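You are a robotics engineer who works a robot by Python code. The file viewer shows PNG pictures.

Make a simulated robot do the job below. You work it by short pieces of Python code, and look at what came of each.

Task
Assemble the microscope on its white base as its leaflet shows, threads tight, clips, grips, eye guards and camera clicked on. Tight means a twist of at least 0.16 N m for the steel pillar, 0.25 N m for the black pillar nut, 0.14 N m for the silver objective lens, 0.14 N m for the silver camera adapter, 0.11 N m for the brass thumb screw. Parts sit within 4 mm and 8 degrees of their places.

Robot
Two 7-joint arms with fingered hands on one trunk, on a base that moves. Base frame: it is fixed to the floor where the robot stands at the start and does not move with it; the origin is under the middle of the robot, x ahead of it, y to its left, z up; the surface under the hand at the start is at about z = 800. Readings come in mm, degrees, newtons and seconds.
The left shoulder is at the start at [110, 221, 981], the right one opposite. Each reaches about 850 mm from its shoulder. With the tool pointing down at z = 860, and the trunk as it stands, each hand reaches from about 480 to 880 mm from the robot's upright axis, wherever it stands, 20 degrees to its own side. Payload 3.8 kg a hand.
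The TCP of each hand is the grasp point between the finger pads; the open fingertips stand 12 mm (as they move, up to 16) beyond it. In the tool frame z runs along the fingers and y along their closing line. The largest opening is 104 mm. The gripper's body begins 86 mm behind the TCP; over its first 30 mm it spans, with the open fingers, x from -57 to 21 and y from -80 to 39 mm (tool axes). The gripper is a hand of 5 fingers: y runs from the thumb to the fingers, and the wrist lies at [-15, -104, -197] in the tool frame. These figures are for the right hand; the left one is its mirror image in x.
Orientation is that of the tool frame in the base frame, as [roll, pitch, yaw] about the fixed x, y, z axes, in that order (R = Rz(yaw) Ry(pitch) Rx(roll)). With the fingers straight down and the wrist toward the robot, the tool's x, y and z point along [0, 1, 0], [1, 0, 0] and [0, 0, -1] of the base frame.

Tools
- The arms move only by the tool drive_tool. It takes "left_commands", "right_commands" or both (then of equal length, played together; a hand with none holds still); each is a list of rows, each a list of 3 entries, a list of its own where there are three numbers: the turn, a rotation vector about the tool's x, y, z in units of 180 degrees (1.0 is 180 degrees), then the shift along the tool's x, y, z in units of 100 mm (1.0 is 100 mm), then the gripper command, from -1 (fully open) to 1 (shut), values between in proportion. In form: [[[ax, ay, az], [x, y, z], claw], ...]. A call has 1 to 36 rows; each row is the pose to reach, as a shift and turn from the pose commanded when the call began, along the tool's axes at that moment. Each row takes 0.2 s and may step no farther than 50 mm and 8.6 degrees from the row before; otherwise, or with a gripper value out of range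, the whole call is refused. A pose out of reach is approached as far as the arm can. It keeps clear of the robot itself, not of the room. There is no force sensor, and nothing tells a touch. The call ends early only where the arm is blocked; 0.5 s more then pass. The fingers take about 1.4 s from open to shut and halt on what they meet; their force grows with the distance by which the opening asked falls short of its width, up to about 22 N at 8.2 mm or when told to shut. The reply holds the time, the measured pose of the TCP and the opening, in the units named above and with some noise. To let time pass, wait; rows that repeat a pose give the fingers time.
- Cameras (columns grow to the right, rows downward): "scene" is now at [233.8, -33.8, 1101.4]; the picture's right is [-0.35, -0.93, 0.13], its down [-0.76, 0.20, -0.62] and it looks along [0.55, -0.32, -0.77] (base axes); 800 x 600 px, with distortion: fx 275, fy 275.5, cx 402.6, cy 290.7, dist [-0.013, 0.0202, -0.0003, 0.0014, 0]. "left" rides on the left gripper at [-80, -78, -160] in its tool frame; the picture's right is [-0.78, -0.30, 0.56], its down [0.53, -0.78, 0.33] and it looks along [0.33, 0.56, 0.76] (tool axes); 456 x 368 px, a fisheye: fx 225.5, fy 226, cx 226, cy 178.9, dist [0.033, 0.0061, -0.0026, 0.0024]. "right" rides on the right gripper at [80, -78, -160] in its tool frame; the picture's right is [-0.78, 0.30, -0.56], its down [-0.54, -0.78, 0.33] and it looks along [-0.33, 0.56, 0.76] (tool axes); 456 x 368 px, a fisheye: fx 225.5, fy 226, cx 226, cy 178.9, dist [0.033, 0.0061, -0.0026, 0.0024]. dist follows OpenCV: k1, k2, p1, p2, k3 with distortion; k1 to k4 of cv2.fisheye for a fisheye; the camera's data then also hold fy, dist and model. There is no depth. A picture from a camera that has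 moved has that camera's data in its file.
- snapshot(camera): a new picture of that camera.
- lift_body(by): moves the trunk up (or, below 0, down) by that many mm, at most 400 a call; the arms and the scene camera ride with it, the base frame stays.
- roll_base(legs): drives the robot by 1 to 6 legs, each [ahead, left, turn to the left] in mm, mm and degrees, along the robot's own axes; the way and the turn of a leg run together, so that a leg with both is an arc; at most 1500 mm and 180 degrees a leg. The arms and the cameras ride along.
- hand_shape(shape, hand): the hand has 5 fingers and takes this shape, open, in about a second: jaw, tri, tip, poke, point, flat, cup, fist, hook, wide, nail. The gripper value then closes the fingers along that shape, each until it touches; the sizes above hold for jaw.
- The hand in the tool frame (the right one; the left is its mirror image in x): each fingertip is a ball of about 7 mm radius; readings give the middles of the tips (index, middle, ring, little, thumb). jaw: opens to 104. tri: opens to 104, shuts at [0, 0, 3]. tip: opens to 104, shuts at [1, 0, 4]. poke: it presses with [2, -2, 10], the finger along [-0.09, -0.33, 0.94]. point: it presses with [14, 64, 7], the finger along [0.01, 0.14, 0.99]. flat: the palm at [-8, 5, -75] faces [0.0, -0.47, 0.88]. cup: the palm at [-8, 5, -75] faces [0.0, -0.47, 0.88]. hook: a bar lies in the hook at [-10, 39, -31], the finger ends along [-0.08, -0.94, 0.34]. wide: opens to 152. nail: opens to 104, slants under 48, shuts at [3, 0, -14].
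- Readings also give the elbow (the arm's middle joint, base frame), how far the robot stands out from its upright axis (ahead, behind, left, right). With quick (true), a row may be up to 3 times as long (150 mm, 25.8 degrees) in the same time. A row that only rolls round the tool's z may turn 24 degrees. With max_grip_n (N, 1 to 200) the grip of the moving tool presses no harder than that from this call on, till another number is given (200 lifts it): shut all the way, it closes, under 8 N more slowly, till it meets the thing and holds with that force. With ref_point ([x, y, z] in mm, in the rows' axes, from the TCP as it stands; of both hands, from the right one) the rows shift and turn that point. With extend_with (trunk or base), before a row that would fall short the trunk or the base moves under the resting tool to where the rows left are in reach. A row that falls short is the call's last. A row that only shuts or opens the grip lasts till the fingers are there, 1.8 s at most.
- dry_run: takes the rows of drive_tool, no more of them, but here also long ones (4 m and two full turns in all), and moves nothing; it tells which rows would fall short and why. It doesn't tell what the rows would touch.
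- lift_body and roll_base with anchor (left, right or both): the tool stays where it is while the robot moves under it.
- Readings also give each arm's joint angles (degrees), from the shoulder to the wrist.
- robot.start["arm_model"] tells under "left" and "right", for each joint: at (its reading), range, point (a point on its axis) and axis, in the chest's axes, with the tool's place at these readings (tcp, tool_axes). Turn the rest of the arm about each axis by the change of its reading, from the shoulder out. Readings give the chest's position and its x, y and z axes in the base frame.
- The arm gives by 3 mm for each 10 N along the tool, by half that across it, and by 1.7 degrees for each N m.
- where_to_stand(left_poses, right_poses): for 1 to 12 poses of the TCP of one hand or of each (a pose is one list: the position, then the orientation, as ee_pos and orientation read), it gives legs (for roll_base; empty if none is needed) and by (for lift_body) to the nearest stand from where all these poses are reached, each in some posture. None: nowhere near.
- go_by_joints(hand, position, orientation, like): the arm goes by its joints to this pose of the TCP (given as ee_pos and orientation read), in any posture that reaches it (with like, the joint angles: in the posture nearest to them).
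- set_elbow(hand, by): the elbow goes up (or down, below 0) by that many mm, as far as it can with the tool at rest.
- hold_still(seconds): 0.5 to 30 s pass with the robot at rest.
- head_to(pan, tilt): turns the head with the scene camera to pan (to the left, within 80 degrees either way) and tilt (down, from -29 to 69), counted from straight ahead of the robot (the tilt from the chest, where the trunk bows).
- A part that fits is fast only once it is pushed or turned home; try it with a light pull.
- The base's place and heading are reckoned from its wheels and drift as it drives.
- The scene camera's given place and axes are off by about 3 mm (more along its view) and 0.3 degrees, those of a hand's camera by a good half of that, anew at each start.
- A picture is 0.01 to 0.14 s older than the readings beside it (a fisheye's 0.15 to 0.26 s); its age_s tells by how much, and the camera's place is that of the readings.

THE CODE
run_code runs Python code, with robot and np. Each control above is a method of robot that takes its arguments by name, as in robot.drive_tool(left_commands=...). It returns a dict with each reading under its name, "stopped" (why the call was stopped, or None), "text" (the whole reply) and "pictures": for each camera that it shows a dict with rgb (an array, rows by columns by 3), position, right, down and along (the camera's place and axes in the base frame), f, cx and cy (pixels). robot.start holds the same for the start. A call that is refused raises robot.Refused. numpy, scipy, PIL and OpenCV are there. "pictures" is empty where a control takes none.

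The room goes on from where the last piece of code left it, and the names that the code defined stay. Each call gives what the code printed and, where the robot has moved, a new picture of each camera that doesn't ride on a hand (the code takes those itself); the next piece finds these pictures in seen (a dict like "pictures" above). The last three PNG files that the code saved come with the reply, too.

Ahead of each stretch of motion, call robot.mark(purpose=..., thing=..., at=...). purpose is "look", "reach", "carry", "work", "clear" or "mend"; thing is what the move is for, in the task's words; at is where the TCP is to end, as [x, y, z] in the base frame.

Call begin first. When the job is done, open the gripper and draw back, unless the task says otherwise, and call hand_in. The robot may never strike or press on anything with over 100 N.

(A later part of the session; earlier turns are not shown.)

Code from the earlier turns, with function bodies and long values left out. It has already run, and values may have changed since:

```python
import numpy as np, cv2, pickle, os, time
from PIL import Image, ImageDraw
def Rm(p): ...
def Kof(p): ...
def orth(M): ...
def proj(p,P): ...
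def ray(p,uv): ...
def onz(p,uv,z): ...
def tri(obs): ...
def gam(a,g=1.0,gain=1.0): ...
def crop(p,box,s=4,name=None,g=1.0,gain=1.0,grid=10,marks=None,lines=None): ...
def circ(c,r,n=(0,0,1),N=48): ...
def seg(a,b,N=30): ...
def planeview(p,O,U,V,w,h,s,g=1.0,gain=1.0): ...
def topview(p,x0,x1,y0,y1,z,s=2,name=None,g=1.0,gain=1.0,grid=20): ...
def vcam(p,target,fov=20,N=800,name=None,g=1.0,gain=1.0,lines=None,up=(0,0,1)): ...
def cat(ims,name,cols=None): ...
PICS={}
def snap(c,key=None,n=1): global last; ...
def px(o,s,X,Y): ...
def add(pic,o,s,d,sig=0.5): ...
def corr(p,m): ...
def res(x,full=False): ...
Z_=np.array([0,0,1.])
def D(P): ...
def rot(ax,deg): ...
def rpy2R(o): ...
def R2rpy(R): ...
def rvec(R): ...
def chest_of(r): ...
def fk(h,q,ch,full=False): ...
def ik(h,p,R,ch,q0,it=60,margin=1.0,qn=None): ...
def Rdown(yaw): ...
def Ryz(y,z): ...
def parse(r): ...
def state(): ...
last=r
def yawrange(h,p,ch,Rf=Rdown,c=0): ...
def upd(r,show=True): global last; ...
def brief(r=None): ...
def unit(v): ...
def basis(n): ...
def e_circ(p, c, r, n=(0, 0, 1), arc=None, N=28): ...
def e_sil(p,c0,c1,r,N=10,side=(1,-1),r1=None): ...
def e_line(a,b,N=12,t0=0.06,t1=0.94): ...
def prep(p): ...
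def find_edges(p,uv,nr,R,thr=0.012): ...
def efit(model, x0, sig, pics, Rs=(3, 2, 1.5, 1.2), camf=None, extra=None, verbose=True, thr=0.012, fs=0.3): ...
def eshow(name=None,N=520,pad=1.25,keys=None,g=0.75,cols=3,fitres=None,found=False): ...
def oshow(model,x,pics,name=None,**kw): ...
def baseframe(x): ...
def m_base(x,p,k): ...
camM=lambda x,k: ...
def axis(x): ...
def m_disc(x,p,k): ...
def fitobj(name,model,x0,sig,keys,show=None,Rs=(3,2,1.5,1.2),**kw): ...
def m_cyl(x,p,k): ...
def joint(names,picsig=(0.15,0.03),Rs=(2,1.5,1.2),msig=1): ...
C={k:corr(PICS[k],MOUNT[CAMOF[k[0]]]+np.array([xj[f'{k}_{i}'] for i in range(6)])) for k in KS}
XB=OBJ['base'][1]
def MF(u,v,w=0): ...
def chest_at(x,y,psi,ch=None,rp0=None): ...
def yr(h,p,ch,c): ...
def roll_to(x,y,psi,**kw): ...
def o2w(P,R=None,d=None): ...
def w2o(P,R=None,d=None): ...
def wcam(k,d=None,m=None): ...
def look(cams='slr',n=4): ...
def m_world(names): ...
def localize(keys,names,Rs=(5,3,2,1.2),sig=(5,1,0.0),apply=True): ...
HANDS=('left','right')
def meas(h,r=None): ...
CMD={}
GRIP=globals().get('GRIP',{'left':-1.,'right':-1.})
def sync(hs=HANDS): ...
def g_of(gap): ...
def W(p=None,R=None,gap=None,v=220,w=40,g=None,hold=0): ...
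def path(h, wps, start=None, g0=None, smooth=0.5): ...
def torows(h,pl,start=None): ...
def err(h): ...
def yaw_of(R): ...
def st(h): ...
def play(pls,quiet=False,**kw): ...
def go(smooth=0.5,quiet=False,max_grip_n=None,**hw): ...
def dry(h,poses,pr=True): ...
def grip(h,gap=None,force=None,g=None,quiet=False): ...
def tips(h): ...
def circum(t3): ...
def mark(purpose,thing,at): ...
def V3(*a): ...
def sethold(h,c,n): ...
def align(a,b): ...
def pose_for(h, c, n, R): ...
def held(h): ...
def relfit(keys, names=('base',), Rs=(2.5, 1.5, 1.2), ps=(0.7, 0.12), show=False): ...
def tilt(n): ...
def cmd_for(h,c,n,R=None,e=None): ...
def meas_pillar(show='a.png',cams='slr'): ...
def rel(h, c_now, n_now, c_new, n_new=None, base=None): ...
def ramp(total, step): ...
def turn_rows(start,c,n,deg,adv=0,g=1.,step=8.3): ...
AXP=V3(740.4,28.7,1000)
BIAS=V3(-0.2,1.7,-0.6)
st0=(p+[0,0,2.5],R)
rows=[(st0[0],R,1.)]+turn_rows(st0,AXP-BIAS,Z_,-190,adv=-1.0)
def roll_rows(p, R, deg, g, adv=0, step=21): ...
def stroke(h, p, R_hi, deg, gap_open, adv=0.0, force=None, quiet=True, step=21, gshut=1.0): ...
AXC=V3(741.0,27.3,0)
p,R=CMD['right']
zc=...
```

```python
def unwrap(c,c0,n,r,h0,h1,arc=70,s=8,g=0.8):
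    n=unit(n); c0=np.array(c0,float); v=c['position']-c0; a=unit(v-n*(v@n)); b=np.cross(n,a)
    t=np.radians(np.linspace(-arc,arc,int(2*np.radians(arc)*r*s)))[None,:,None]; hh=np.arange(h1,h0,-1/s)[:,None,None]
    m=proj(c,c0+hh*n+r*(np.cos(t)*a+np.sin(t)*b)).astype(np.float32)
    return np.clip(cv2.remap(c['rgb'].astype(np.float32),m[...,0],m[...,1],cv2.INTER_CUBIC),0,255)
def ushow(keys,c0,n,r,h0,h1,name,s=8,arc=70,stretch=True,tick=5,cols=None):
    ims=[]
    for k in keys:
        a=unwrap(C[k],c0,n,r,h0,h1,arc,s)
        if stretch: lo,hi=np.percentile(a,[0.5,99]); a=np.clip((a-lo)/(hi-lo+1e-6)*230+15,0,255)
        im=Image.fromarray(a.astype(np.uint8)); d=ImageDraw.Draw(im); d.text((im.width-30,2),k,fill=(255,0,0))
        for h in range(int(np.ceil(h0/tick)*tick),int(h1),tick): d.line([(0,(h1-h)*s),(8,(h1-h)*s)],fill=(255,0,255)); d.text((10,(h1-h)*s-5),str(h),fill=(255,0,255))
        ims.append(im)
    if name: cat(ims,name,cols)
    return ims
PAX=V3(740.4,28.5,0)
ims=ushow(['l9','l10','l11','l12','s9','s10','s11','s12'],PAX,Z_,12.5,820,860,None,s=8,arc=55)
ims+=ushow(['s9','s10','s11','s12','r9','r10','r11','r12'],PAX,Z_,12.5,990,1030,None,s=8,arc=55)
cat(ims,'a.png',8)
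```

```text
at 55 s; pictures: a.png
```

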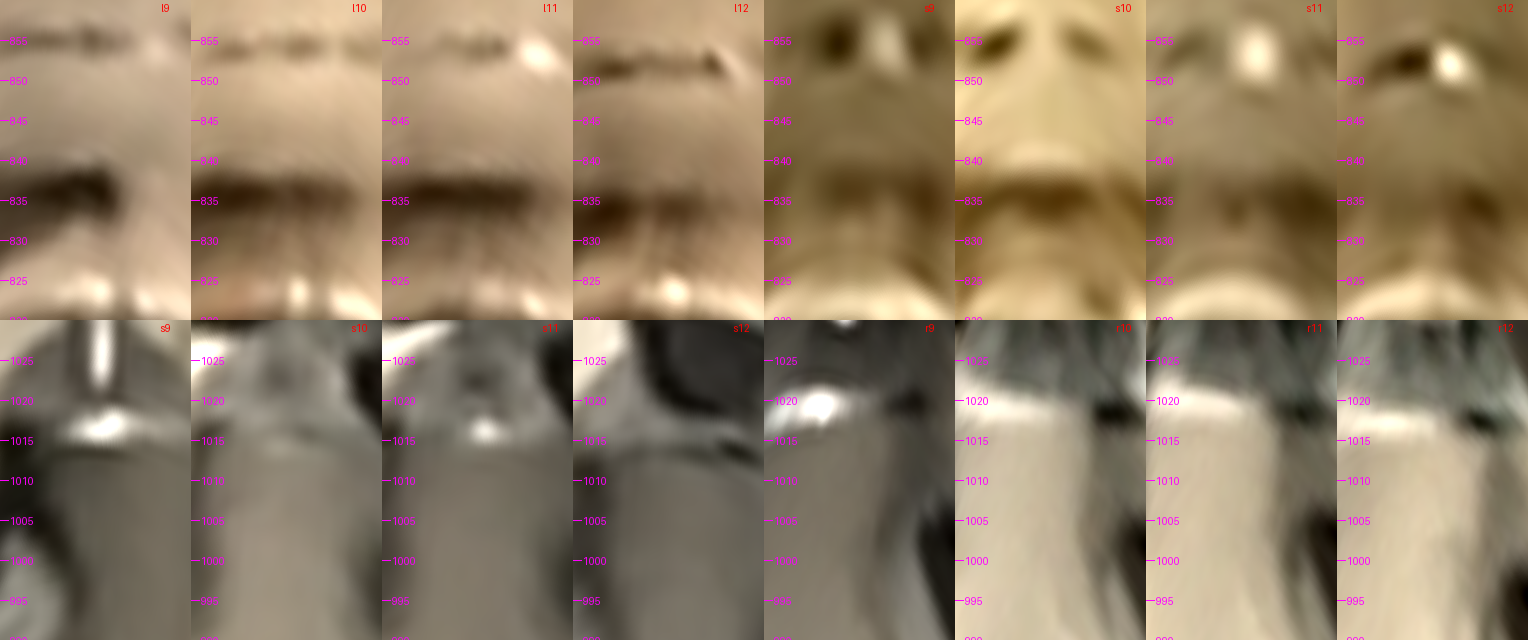

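```python
def groove(k,z0,rng=2.5,c0=None,r=12.5):
    a=unwrap(C[k],PAX if c0 is None else c0,Z_,r,z0-6,z0+6,arc=40,s=10).mean(2)
    pr=np.percentile(a,35,axis=1); hh=np.arange(z0+6,z0-6,-0.1)[:len(pr)]
    sc=pr-0.5*(np.roll(pr,25)+np.roll(pr,-25)); sc[np.abs(hh-z0)>rng]=1e3
    return float(hh[sc.argmin()])
import io,contextlib
def silent(f,*a,**k):
    with contextlib.redirect_stdout(io.StringIO()): return f(*a,**k)
print([round(groove(k,853.5),1) for k in ('l9','l10','l11','l12')])
gz=851.8; zc=989.5; AXC=V3(740.6,27.5,0); KK=[]
for i in range(7):
    ok=stroke('right',AXC+[0,0,zc],Rdown(95),175,38,adv=0.75,quiet=False); zc-=0.75
    k=look('l',n=2)[0]; silent(relfit,[k]); gz=groove(k,gz-0.7,1.6); KK.append(k); print('  groove',round(gz,1),tips('right')[[0,1,4]].ravel())
    if not ok: break
ushow(['l12']+KK,PAX,Z_,12.5,820,860,'a.png',s=8,arc=55)
```

```text
[854.9, 853.9, 854.1, 851.6]
r t 62.3 p [738.25  29.18 990.1 ] z [0.002, 0.0, -1.0] yaw -79.7 err [-2.35  1.68  1.35] [ 0.02 -0.1   0.31] gap 14.4 q [108, -2, -104, 55, 77, -106, 124] elb [463, -92, 1210]
  groove 851.0 [  9.2  15.2   4.1  -8.5  13.7   3.9  -0.2 -17.3   2.7]
r t 69.5 p [739.55  27.98 988.  ] z [0.001, -0.003, -1.0] yaw -79.7 err [-1.05  0.48  0.  ] [-0.2  -0.04  0.31] gap 15.3 q [110, -2, -106, 56, 79, -106, 124] elb [459, -90, 1212]
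  groove 850.4 [  9.   13.5   3.7 -10.4  12.    2.6  -1.7 -16.7   2.8]
r t 76.6 p [738.65  28.88 987.2 ] z [0.002, -0.001, -1.0] yaw -79.7 err [-1.95  1.38 -0.05] [-0.08 -0.12  0.31] gap 16.2 q [110, -2, -106, 56, 79, -105, 124] elb [458, -90, 1211]
  groove 849.2 [  9.1  15.3   3.2  -8.3  12.7   4.   -1.1 -17.4   2.4]
r t 83.7 p [741.05  28.78 987.  ] z [0.008, -0.007, -1.0] yaw -79.6 err [0.45 1.28 0.5 ] [-0.42 -0.48  0.41] gap 15.9 q [109, -2, -106, 56, 78, -106, 124] elb [459, -89, 1207]
  groove 848.8 [  8.4  13.3   2.8 -10.8  13.2   3.3  -2.5 -17.5   3.2]
r t 91.0 p [735.66  24.28 985.  ] z [0.002, -0.014, -1.0] yaw -79.8 err [-4.94 -3.22 -0.75] [-0.79 -0.14  0.21] gap 8.1 q [110, -1, -107, 57, 79, -106, 124] elb [461, -91, 1212]
  groove 848.2 [  9.   11.7   4.  -10.9   3.7   1.2 -11.2  -7.2  -1.2]
r t 98.8 p [738.56  23.18 987.4 ] z [0.024, -0.005, -1.0] yaw -80.0 err [-2.04 -4.32  2.4 ] [-0.27 -1.37  0.01] gap 2.6 q [110, -1, -107, 58, 79, -105, 125] elb [462, -97, 1218]
  groove 849.1 [ 8.2  6.3  2.8 -7.2  7.5  3.6 -9.2 -0.1 -0.5]
r t 105.6 p [738.06  21.68 985.2 ] z [0.014, -0.001, -1.0] yaw -80.0 err [-2.54 -5.82  0.95] [-0.06 -0.82  0.01] gap 1.5 q [110, -1, -107, 57, 80, -105, 125] elb [462, -94, 1210]
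  groove 850.0 [ 9.2  6.2  3.  -6.   6.5  4.1 -8.8 -2.  -0.8]
at 106 s; pictures: scene, a.png
```

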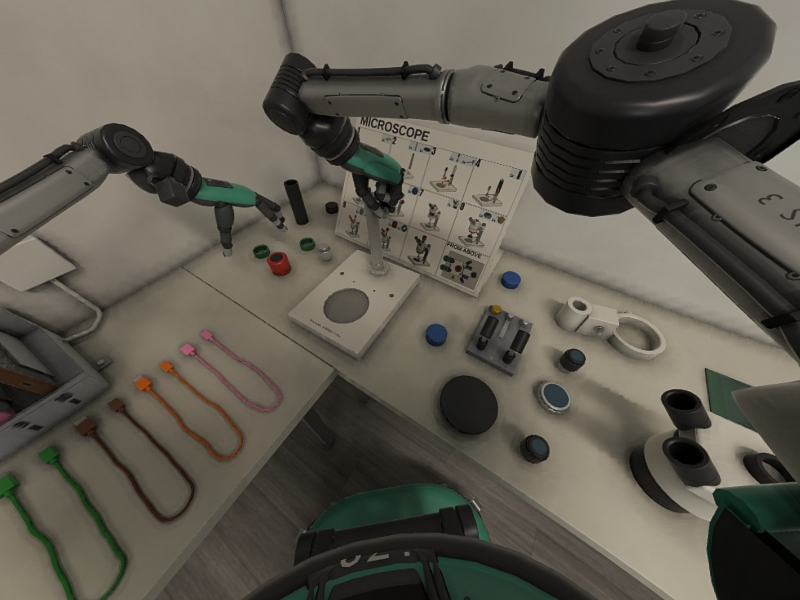

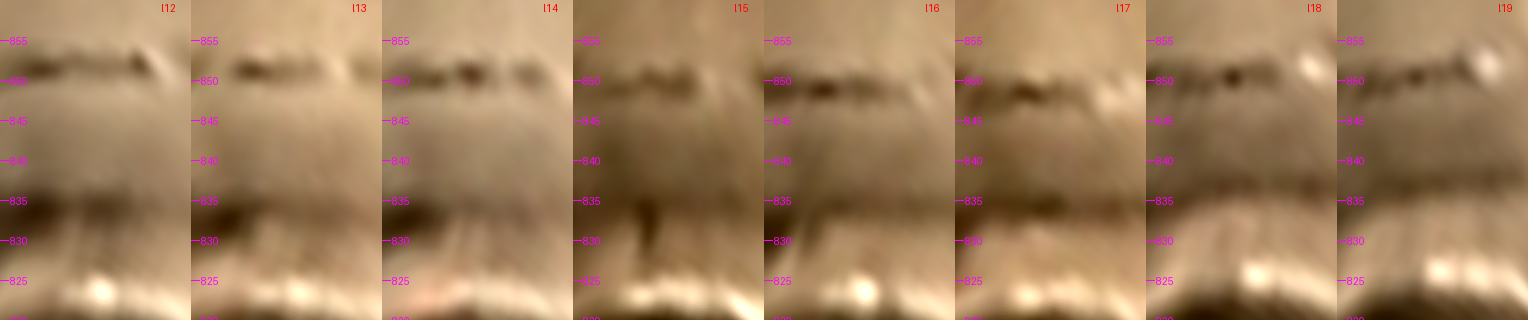

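```python
ks=look()
for k in ks: C[k]=wcam(k)
silent(relfit,[k for k in ks if k[0]=='s'],names=('plate','blue1','blue2','cam','sleeve'))
silent(relfit,[k for k in ks if k[0]=='l'],names=('blue1','cam'))
for k in ['l12']+KK:
    C[k]=wcam(k); silent(relfit,[k],names=('blue1','cam'))
    xx=efit(m_base,XB,dict(x=5,y=5,yaw=3),{k:C[k]},Rs=(6,4,2,1.2))
xn=efit(m_base,XB,dict(x=5,y=5,yaw=3,z=1),{k:C[k] for k in ks[:2]},Rs=(6,4,2,1.2))
ims=eshow(N=520)
ims.append(vcam(C[ks[2]],PAX+[0,0,960],60,520,g=0.6)['im'])
ims+=[vcam(C[ks[0]],PAX+[0,0,990],16,520,g=0.6)['im'],vcam(C[ks[1]],PAX+[0,0,840],16,520,g=0.6)['im'],vcam(C[ks[0]],PAX+[0,0,840],9,520,g=0.6)['im']]
cat(ims,'a.png',3)
```

```text
x=683.59±0.09 y=89.04±0.09 yaw=-46.37±0.08
   {'l12': (134, 146, 0.3)}
x=683.60±0.09 y=88.82±0.09 yaw=-46.60±0.08
   {'l13': (134, 146, 0.27)}
x=683.71±0.09 y=89.14±0.09 yaw=-46.22±0.08
   {'l14': (134, 146, 0.31)}
x=683.81±0.09 y=89.25±0.08 yaw=-46.35±0.08
   {'l15': (134, 146, 0.26)}
x=683.67±0.09 y=88.95±0.09 yaw=-46.37±0.08
   {'l16': (133, 146, 0.29)}
x=683.64±0.08 y=88.36±0.08 yaw=-46.36±0.06
   {'l17': (129, 146, 0.14)}
x=685.09±0.10 y=88.52±0.10 yaw=-46.44±0.08
   {'l18': (91, 146, 0.22)}
x=685.01±0.10 y=88.46±0.09 yaw=-46.37±0.07
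   {'l19': (94, 146, 0.17)}
x=684.64±0.09 y=89.23±0.11 z=825.51±0.15 yaw=-44.81±0.08
   {'s20': (134, 146, 0.28), 'l20': (99, 146, 0.33)}
at 106 s; pictures: a.png
```

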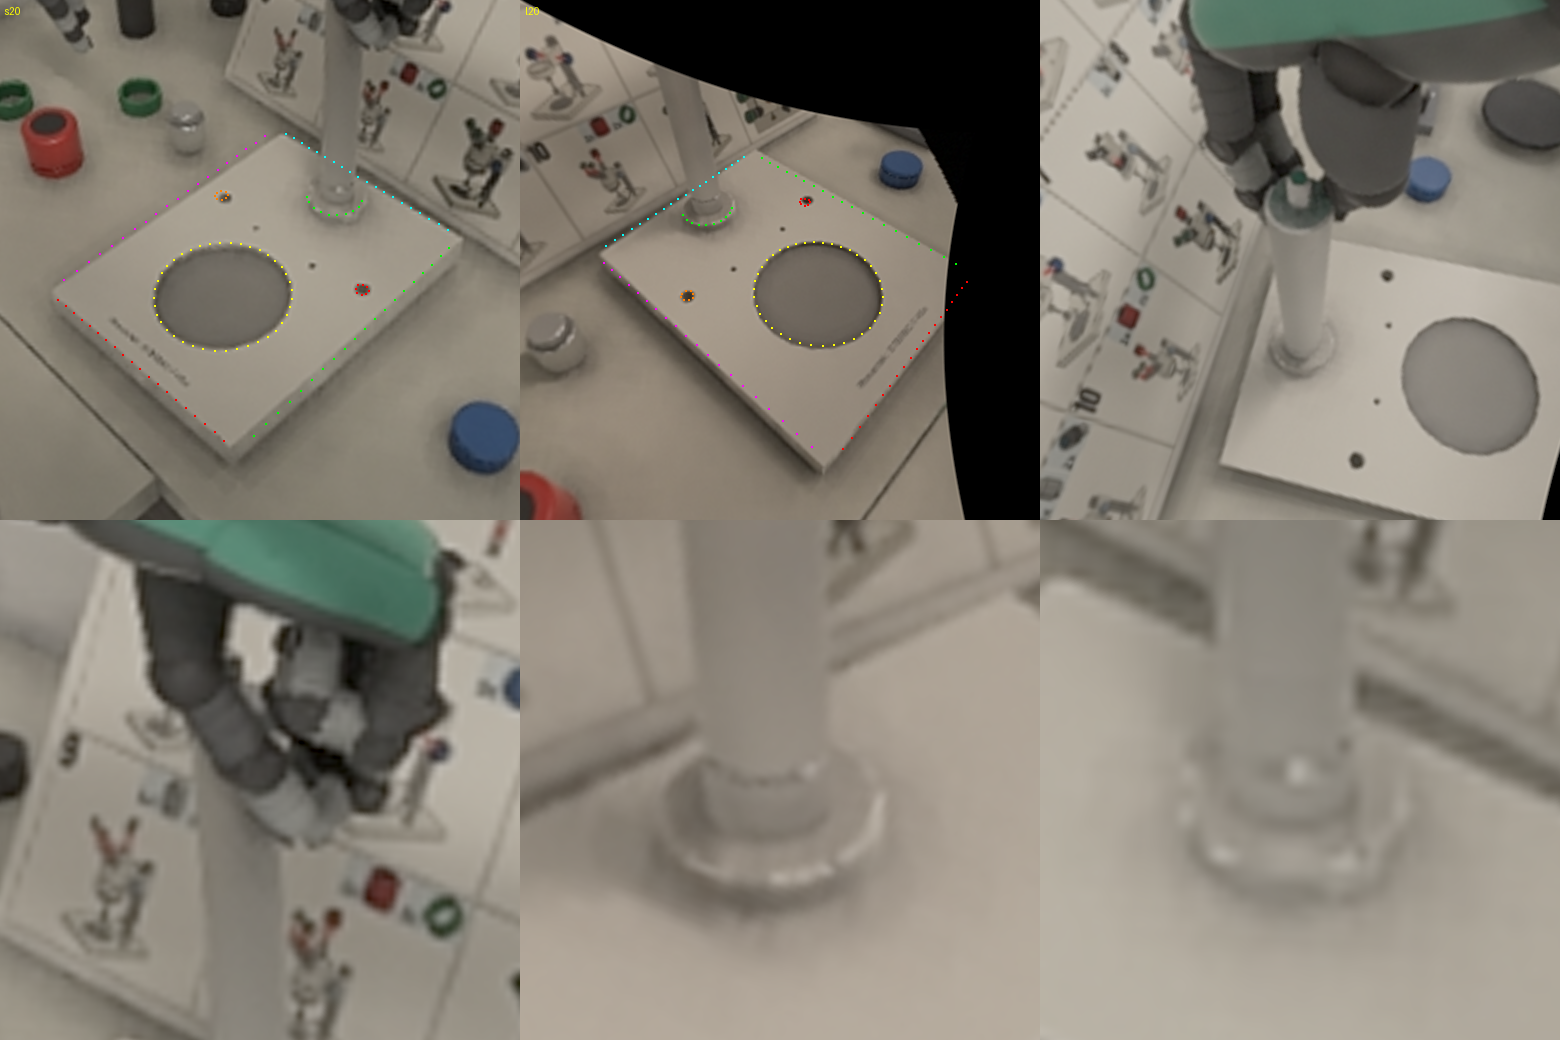

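```python
x=efit(m_cyl,dict(x=742,y=29,z=836,h=177,r=12.5,ns=24,tx=3,ty=2),dict(x=3,y=3,z=3,tx=3,ty=3),{k:C[k] for k in ks},Rs=(6,4,2.5,1.5,1.2))
eshow('a.png',N=500)
n=axis(x); p,R=meas('right'); top=V3(x['x'],x['y'],x['z'])+n*(p[2]-4-x['z'])/n[2]; print(top,R.T@(top-p))
```

```text
x=742.29±0.15 y=29.53±0.16 z=835.46±0.20 tx=1.06±0.08 ty=2.05±0.07
   {'s20': (67, 76, 0.24), 'l20': (36, 76, 0.25), 'r20': (49, 76, 0.32)}
[744.99  34.75 981.2 ] [  9.05 -11.68   4.09]
at 106 s; pictures: a.png
```

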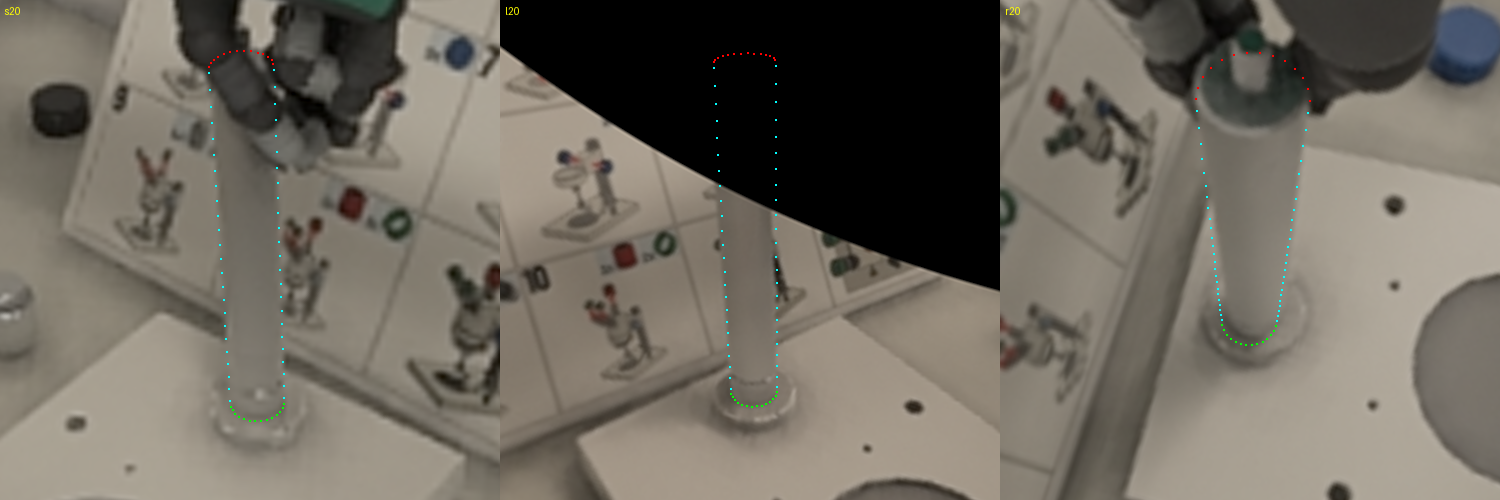

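```python
mark('mend','steel pillar',[719,9,985])
p,R=CMD['right']; xt=R[:,0]; yt=R[:,1]
pt=V3(740.5,28.5,p[2])-25*xt+14*yt
go(right=[W(pt,R,v=12),W(gap=46)],smooth=0.4); print(tips('right')[[0,1,4]].ravel())
ks=look()
silent(relfit,[ks[0]],names=('plate','blue1','blue2','cam','sleeve'))
silent(relfit,[ks[1]],names=('blue1','cam'))
xn=efit(m_base,XB,dict(x=5,y=5,yaw=3,z=1),{k:C[k] for k in ks[:1]},Rs=(4,2,1.2))
xn=efit(m_base,XB,dict(x=5,y=5,yaw=3,z=1),{k:C[k] for k in ks[:2]},Rs=(4,2,1.2))
ims=eshow(N=520)
ims.append(vcam(C[ks[2]],PAX+[0,0,835],16,520,g=0.6)['im'])
ims+=[vcam(C[ks[0]],PAX+[0,0,990],16,520,g=0.6)['im'],vcam(C[ks[1]],PAX+[0,0,840],12,520,g=0.6)['im'],vcam(C['l4'],PAX+[0,0,840],12,520,g=0.6)['im']]
cat(ims,'a.png',3)
```

```text
r t 110.5 p [718.46  11.77 983.7 ] z [-0.003, -0.002, -1.0] yaw -79.9 err [ 0.15  1.4  -0.55] [-0.13  0.18  0.11] gap 44.4 q [111, 5, -106, 66, 80, -106, 128] elb [457, -120, 1217]
[  8.6  30.2   4.   -9.2  30.2   4.   -0.7 -31.1   2.9]
x=683.94±0.28 y=88.31±0.09 z=821.22±0.35 yaw=-46.56±0.08
   {'s21': (143, 146, 0.06)}
x=684.06±0.06 y=88.31±0.07 z=820.91±0.09 yaw=-46.49±0.05
   {'s21': (143, 146, 0.07), 'l21': (130, 146, 0.17)}
at 111 s; pictures: scene, a.png
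```

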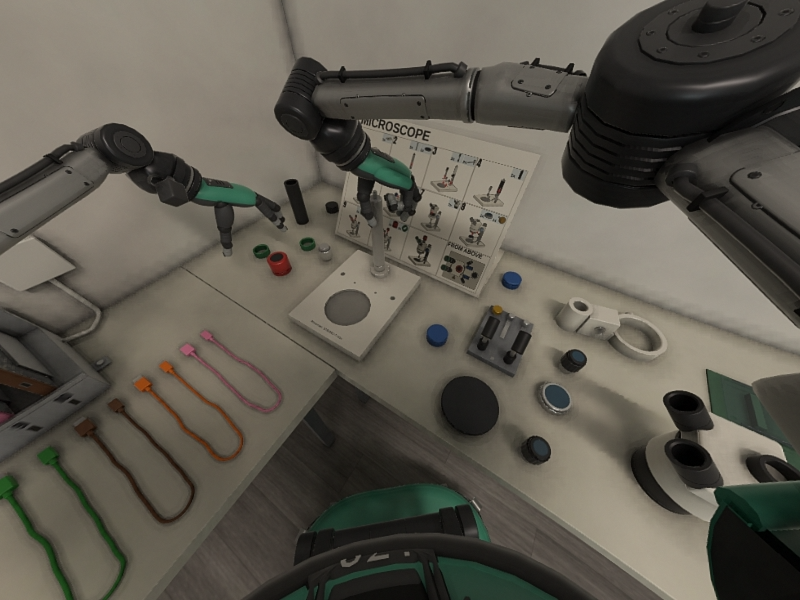

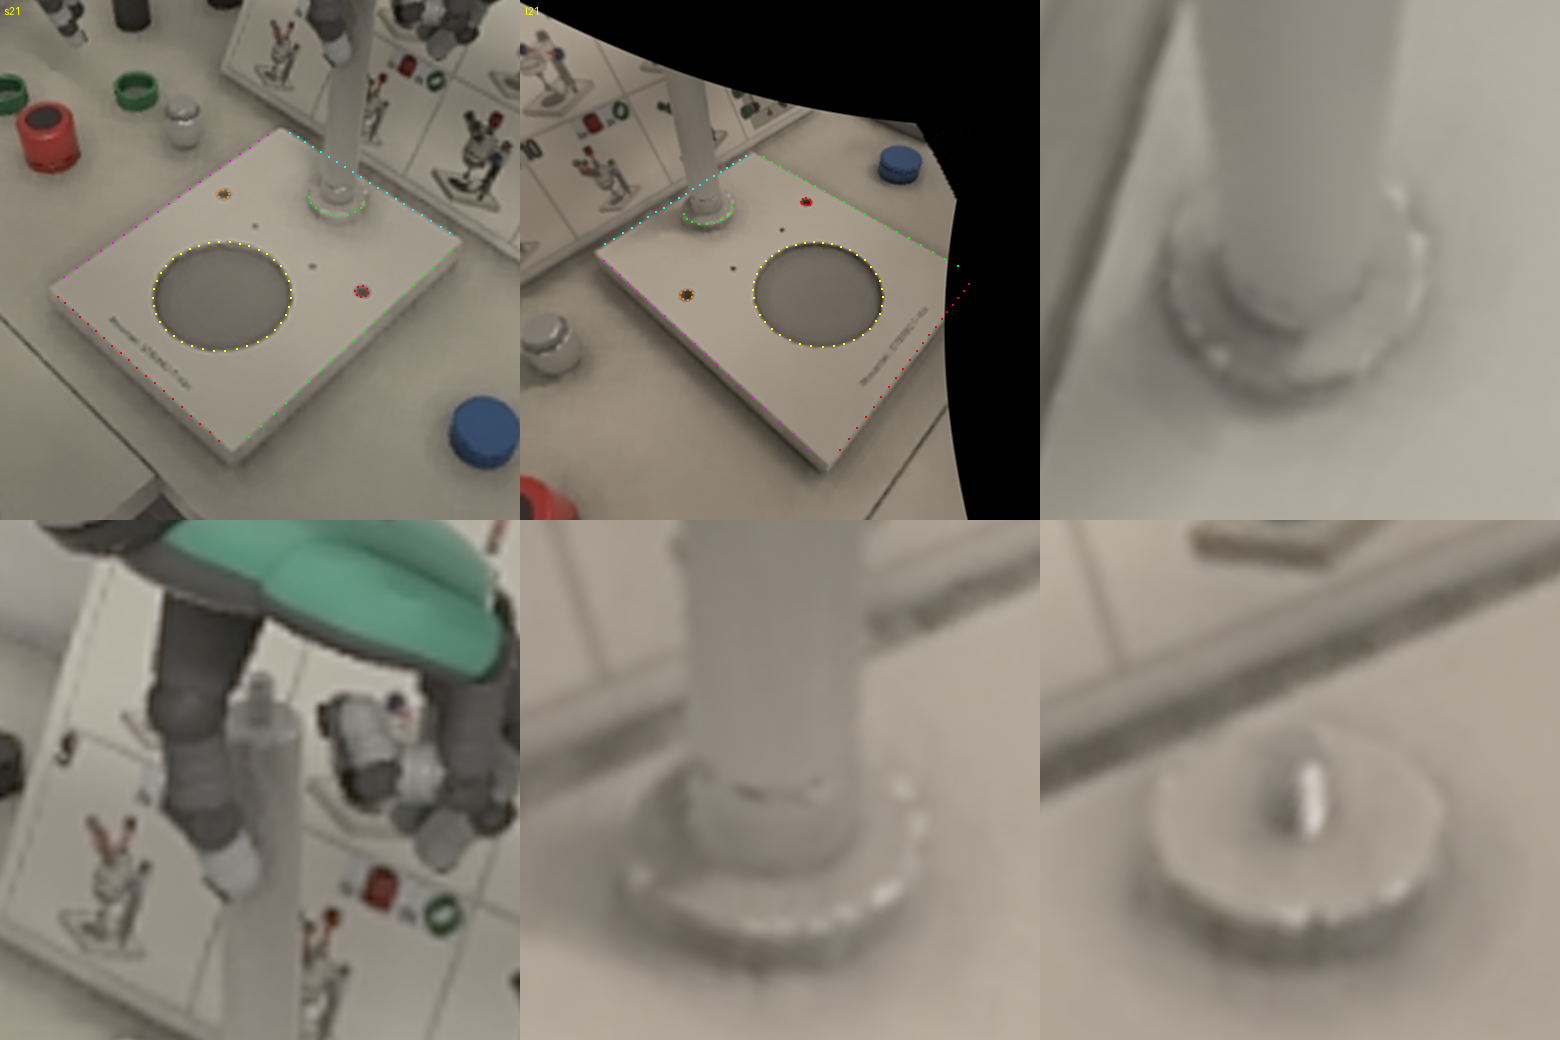

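```python
silent(relfit,ks+['l4','l16','l17'])
silent(relfit,['s0'] ) if False else None
def ov(k,ctr,size,lines,N=520,g=0.7,stretch=True):
    q=vcam(C[k],ctr,np.degrees(size/np.linalg.norm(C[k]['position']-ctr)),N); a=q['rgb']
    if stretch: lo,hi=np.percentile(a,[0.3,99.7]); a=np.clip((a-lo)/(hi-lo+1e-6),0,1)**g*235+10
    else: a=gam(a,g)
    im=Image.fromarray(a.astype(np.uint8)); dr=ImageDraw.Draw(im); cols=[(255,0,0),(0,255,0),(0,255,255),(255,0,255),(255,255,0),(255,128,0)]
    for i,L in enumerate(lines):
        for X,Y in proj(q,np.asarray(L,float)): dr.rectangle([X-.5,Y-.5,X+.5,Y+.5],fill=cols[i%6])
    dr.text((4,4),k,fill=(255,255,0)); q['im']=im; ov.q[k]=q
    return im
ov.q={}
L=[circ(PAX+[0,0,821.8],22),circ(PAX+[0,0,831.8],21.3),circ(PAX+[0,0,831.8],12.5),circ(PAX+[0,0,831.8],4,N=12),circ(PAX+[0,0,845.8],3,N=12)]
cat([ov(k,PAX+[0,0,832],64,L) for k in ('s0','l4','s4','l21','r21','s21')],'a.png',3)
print([round(groove(k,848.3,1.5),1) for k in ('l16','l17','l21')])
ushow(['l4','l9','l12','l16','l17','l21','r21','s21'],PAX,Z_,12.5,815,860,'b.png',s=8,arc=55)
```

```text
[848.8, 848.2, 849.0]
at 111 s; pictures: a.png, b.png
```

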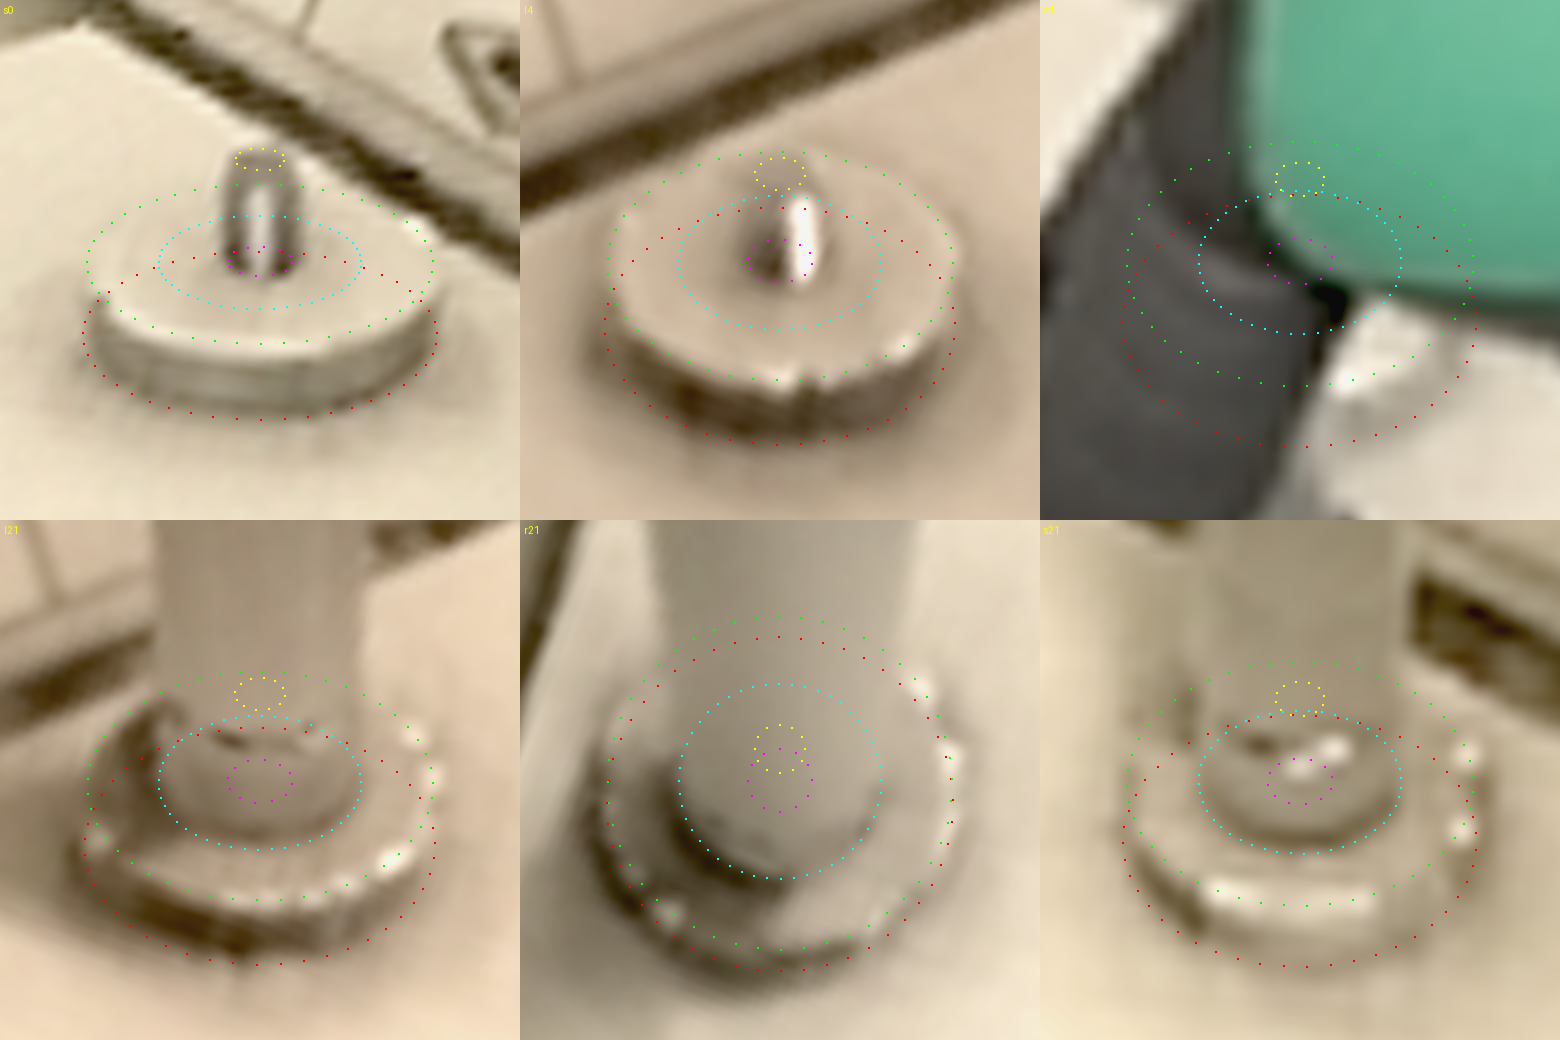

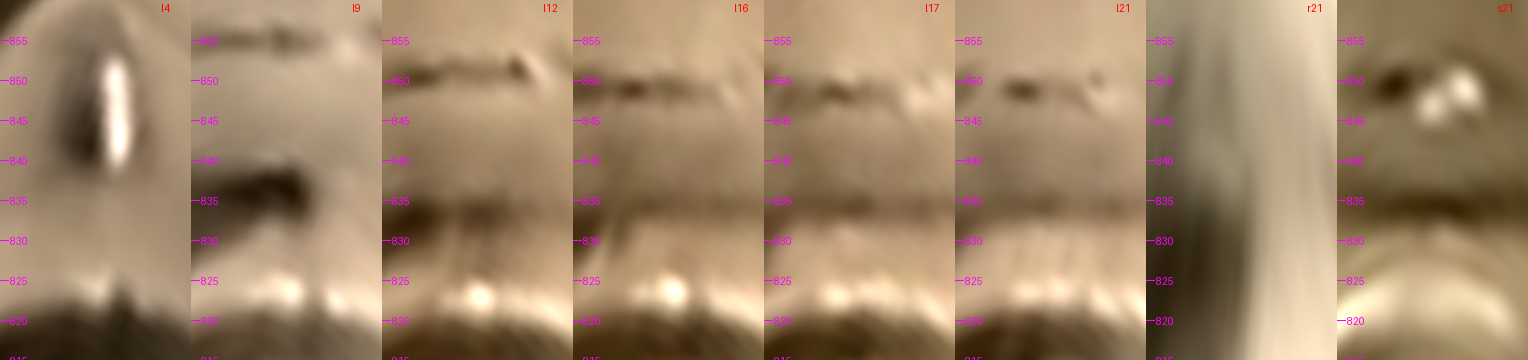

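```python
XB.update(bh=10,br=21.3)
mark('work','steel pillar',[740.5,28.5,990])
AXC=V3(740.6,27.6,0)
go(right=[W(AXC+[0,0,988],Rdown(-60),v=40),W(AXC+[0,0,990],Rdown(0),gap=36)],smooth=0.4)
def camyaw(h):
    p=snap(h); Rc=orth(Rm(p)).T; return Rc
R_CT={h:orth(np.mean([rpy2R(PICS[k]['read'][h+'_orientation']).T@orth(Rm(PICS[k])).T for k in PICS if k[0]==h[0] and 'read' in PICS[k]],0)) for h in HANDS}
P_CT={h:np.mean([rpy2R(PICS[k]['read'][h+'_orientation']).T@(PICS[k]['position']-PICS[k]['read'][h+'_ee_pos']) for k in PICS if k[0]==h[0] and 'read' in PICS[k]],0) for h in HANDS}
print(P_CT)
def tcp_from_cam(c,h):
    R=orth(Rm(c)).T@R_CT[h].T; return c['position']-R@P_CT[h],R
def err2(h):
    pp=snap(h); p,R=o2w(*tcp_from_cam(pp,h)); e2=(p-CMD[h][0],np.degrees(rvec(R@CMD[h][1].T)))
    t,Rf=o2w(*fk(h,last[h+'_joint angles'],chest_of(last))); e3=(t-CMD[h][0],np.degrees(rvec(Rf@CMD[h][1].T)))
    return err(h),e2,e3
def tw(h):
    z=CMD[h][1][:,2]; e=err2(h); t=tips(h)
    print('   lag deg',np.array([-q[1]@z for q in e]),'pos',np.mean([q[0] for q in e],0),'gap',last[h+'_finger_gap'],'tips',t[[0,1,4]].ravel())
    return np.mean([-q[1]@z for q in e])
tw('right'); grip('right',quiet=True); tw('right')
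for i in range(7):
    p,R=CMD['right']; play({'right':[(p,rot(R[:,2],3)@R,1.),(p,rot(R[:,2],6)@R,1.)]},quiet=True); print(6*(i+1),end=''); tw('right')
    if abs(tips('right')[4,0])>6.0 or last['right_finger_gap']<11: break
```

```text
r t 113.7 p [740.75  28.18 988.8 ] z [0.0, -0.003, -1.0] yaw 0.2 err [ 0.15  0.58 -1.2 ] [-0.2  -0.    0.21] gap 36.4 q [113, 28, -105, 92, 70, -63, 64] elb [420, -230, 1222]
{'left': array([ -78.89,  -77.51, -160.2 ]), 'right': array([  79.9 ,  -77.69, -160.73])}
   lag deg [0.21 0.29 0.33] pos [-0.29  0.62 -1.12] gap 36.4 tips [  8.4  24.8   3.4  -9.1  23.3   3.7   0.  -26.4   2.5]
   lag deg [0.11 0.13 0.21] pos [ 0.43  0.78 -0.34] gap 16.6 tips [  9.   13.6   4.7  -8.1  15.2   4.7   0.2 -20.2   2.4]
6   lag deg [0.41 0.45 0.49] pos [-0.7   1.39 -0.65] gap 14.6 tips [  9.1  12.3   5.3  -9.   14.2   4.2  -2.2 -18.    3.6]
12   lag deg [0.41 0.5  0.56] pos [0.1  2.35 0.14] gap 13.5 tips [  9.   12.6   3.7  -7.9  14.    3.3  -3.1 -18.1   3. ]
18   lag deg [0.71 0.61 0.72] pos [ 0.74  3.22 -0.87] gap 13.2 tips [  8.6  10.6   3.9  -9.1  13.2   3.5  -5.2 -18.1   2.2]
24   lag deg [0.61 0.65 0.59] pos [-0.65  0.87 -0.89] gap 12.4 tips [ 11.6  11.3   4.   -9.9  12.6   3.8  -3.8 -16.6   2. ]
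30   lag deg [0.91 0.85 0.81] pos [ 1.15  1.87 -0.7 ] gap 12.0 tips [  9.1  10.5   4.  -10.4  13.5   3.7  -4.6 -16.6   2.2]
36   lag deg [0.61 0.72 0.64] pos [-0.28 -0.38 -1.3 ] gap 10.9 tips [ 12.1   9.7   3.9 -10.1  11.9   3.2  -4.6 -16.6   2.2]
at 120 s; pictures: scene
```

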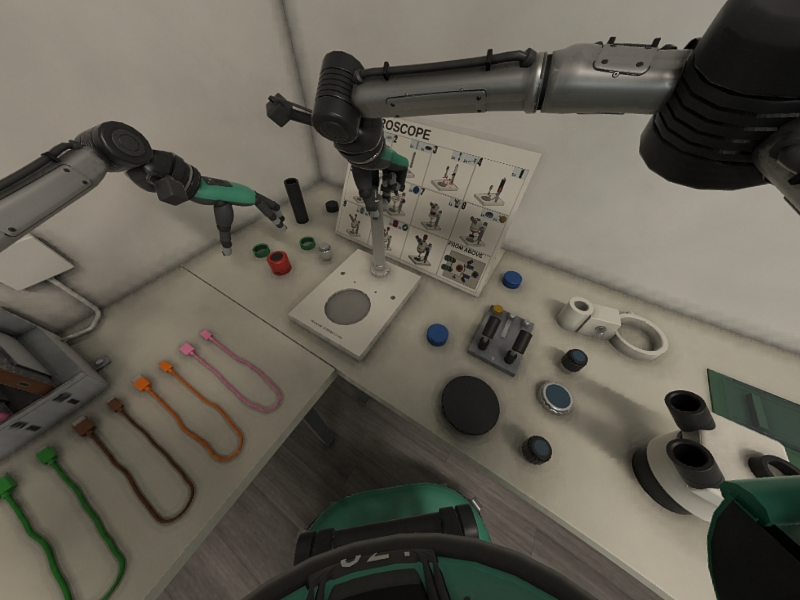

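```python
mark('clear','steel pillar',[740,28,1060])
grip('right',gap=46,quiet=True)
ims=[ov(k,V3(410.6,-51.4,808),130,[circ([410.6,-51.4,814],47.5),circ([410.6,-51.4,798],47.5)],N=420) for k in ('r10','r11','r21','s21','s0','s1')]
ims+=[ov(k,MF(0,0),130,[circ(MF(0,0),47.5),circ(MF(0,0,-6),47.5)],N=420) for k in ('s0','l21')]
cat(ims,'a.png',4)
```

```text
at 122 s; pictures: scene, a.png
```

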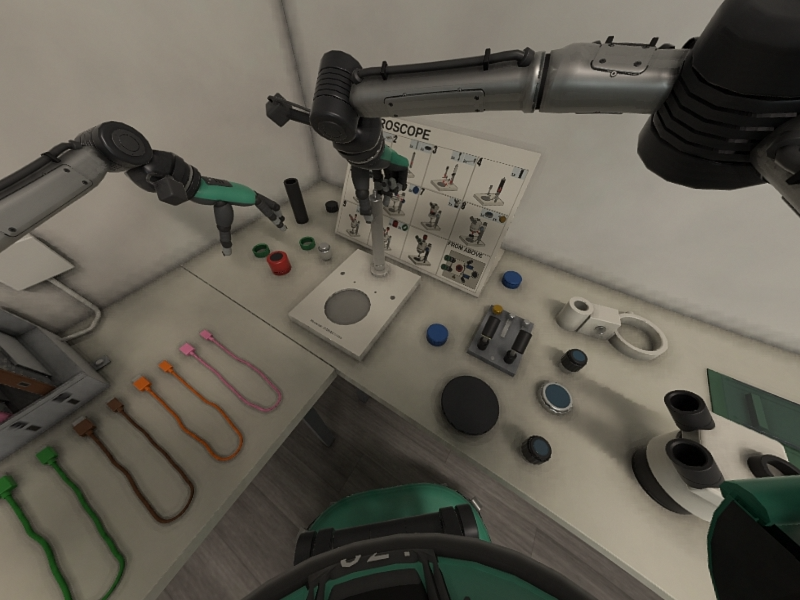

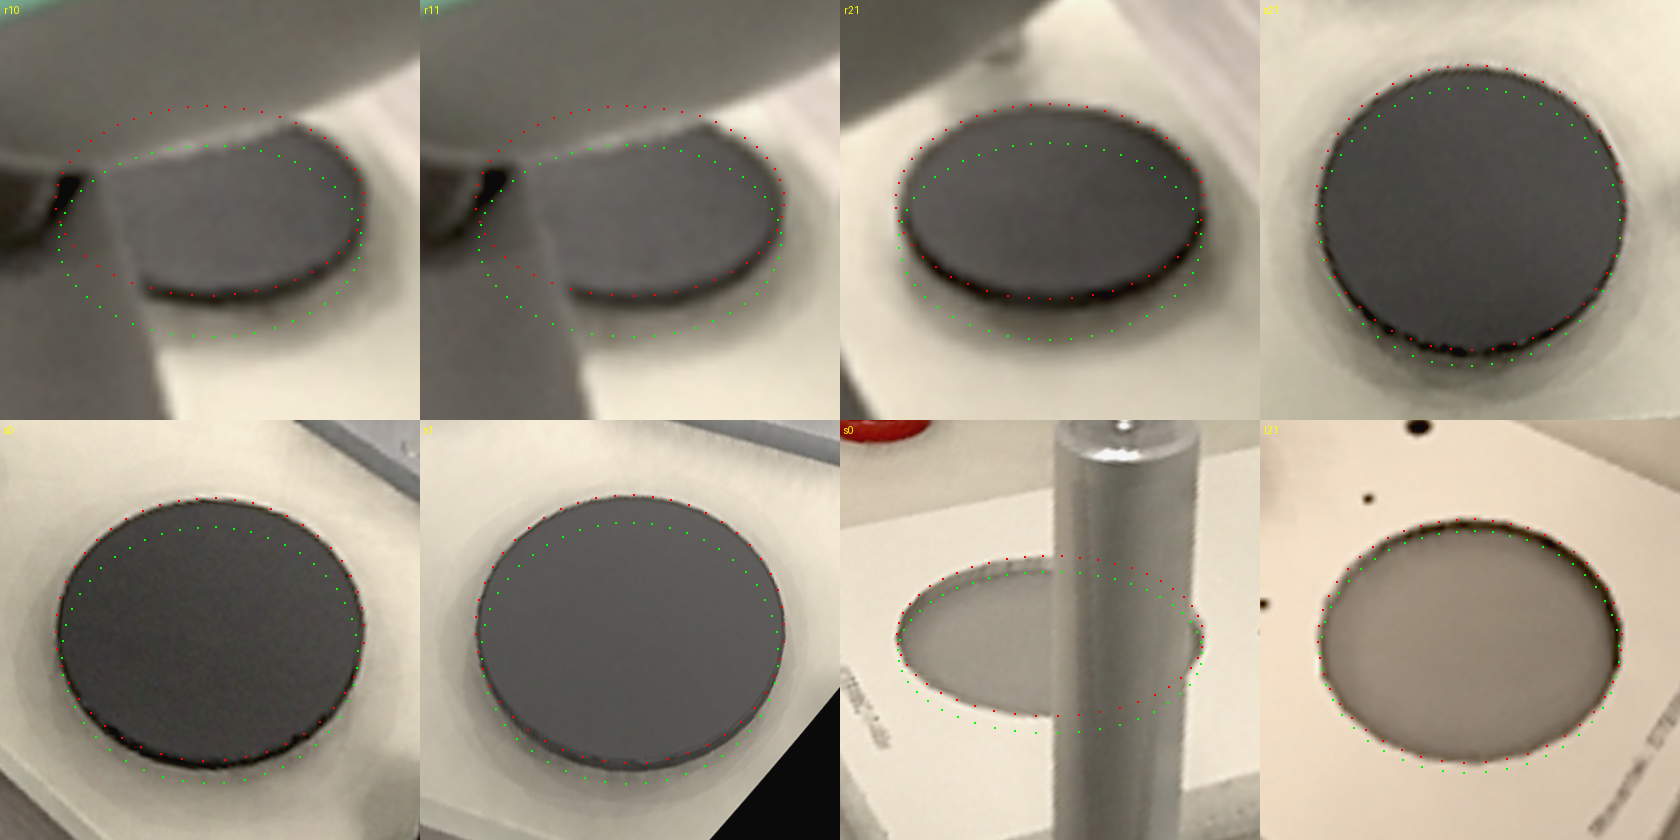

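```python
print(tri([(C['s0'],px((330,170),6,212,484)),(C['s1'],px((590,325),7,379,585))]))
print(tri([(C['s0'],px((330,170),6,414,574)),(C['s1'],px((590,325),7,868,928))]))
ims=[ov(k,V3(490,-150,845),170,[],N=540,g=0.8) for k in ('s0','s1','s2','s21','r0','r3')]
cat(ims,'a.png',3)
```

```text
(array([ 501.27, -117.48,  834.85]), [[-0.1, 0.2], [0.2, -0.2]])
(array([ 460.91, -151.28,  837.64]), [[-0.2, 0.6], [0.6, -0.8]])
at 122 s; pictures: a.png
```

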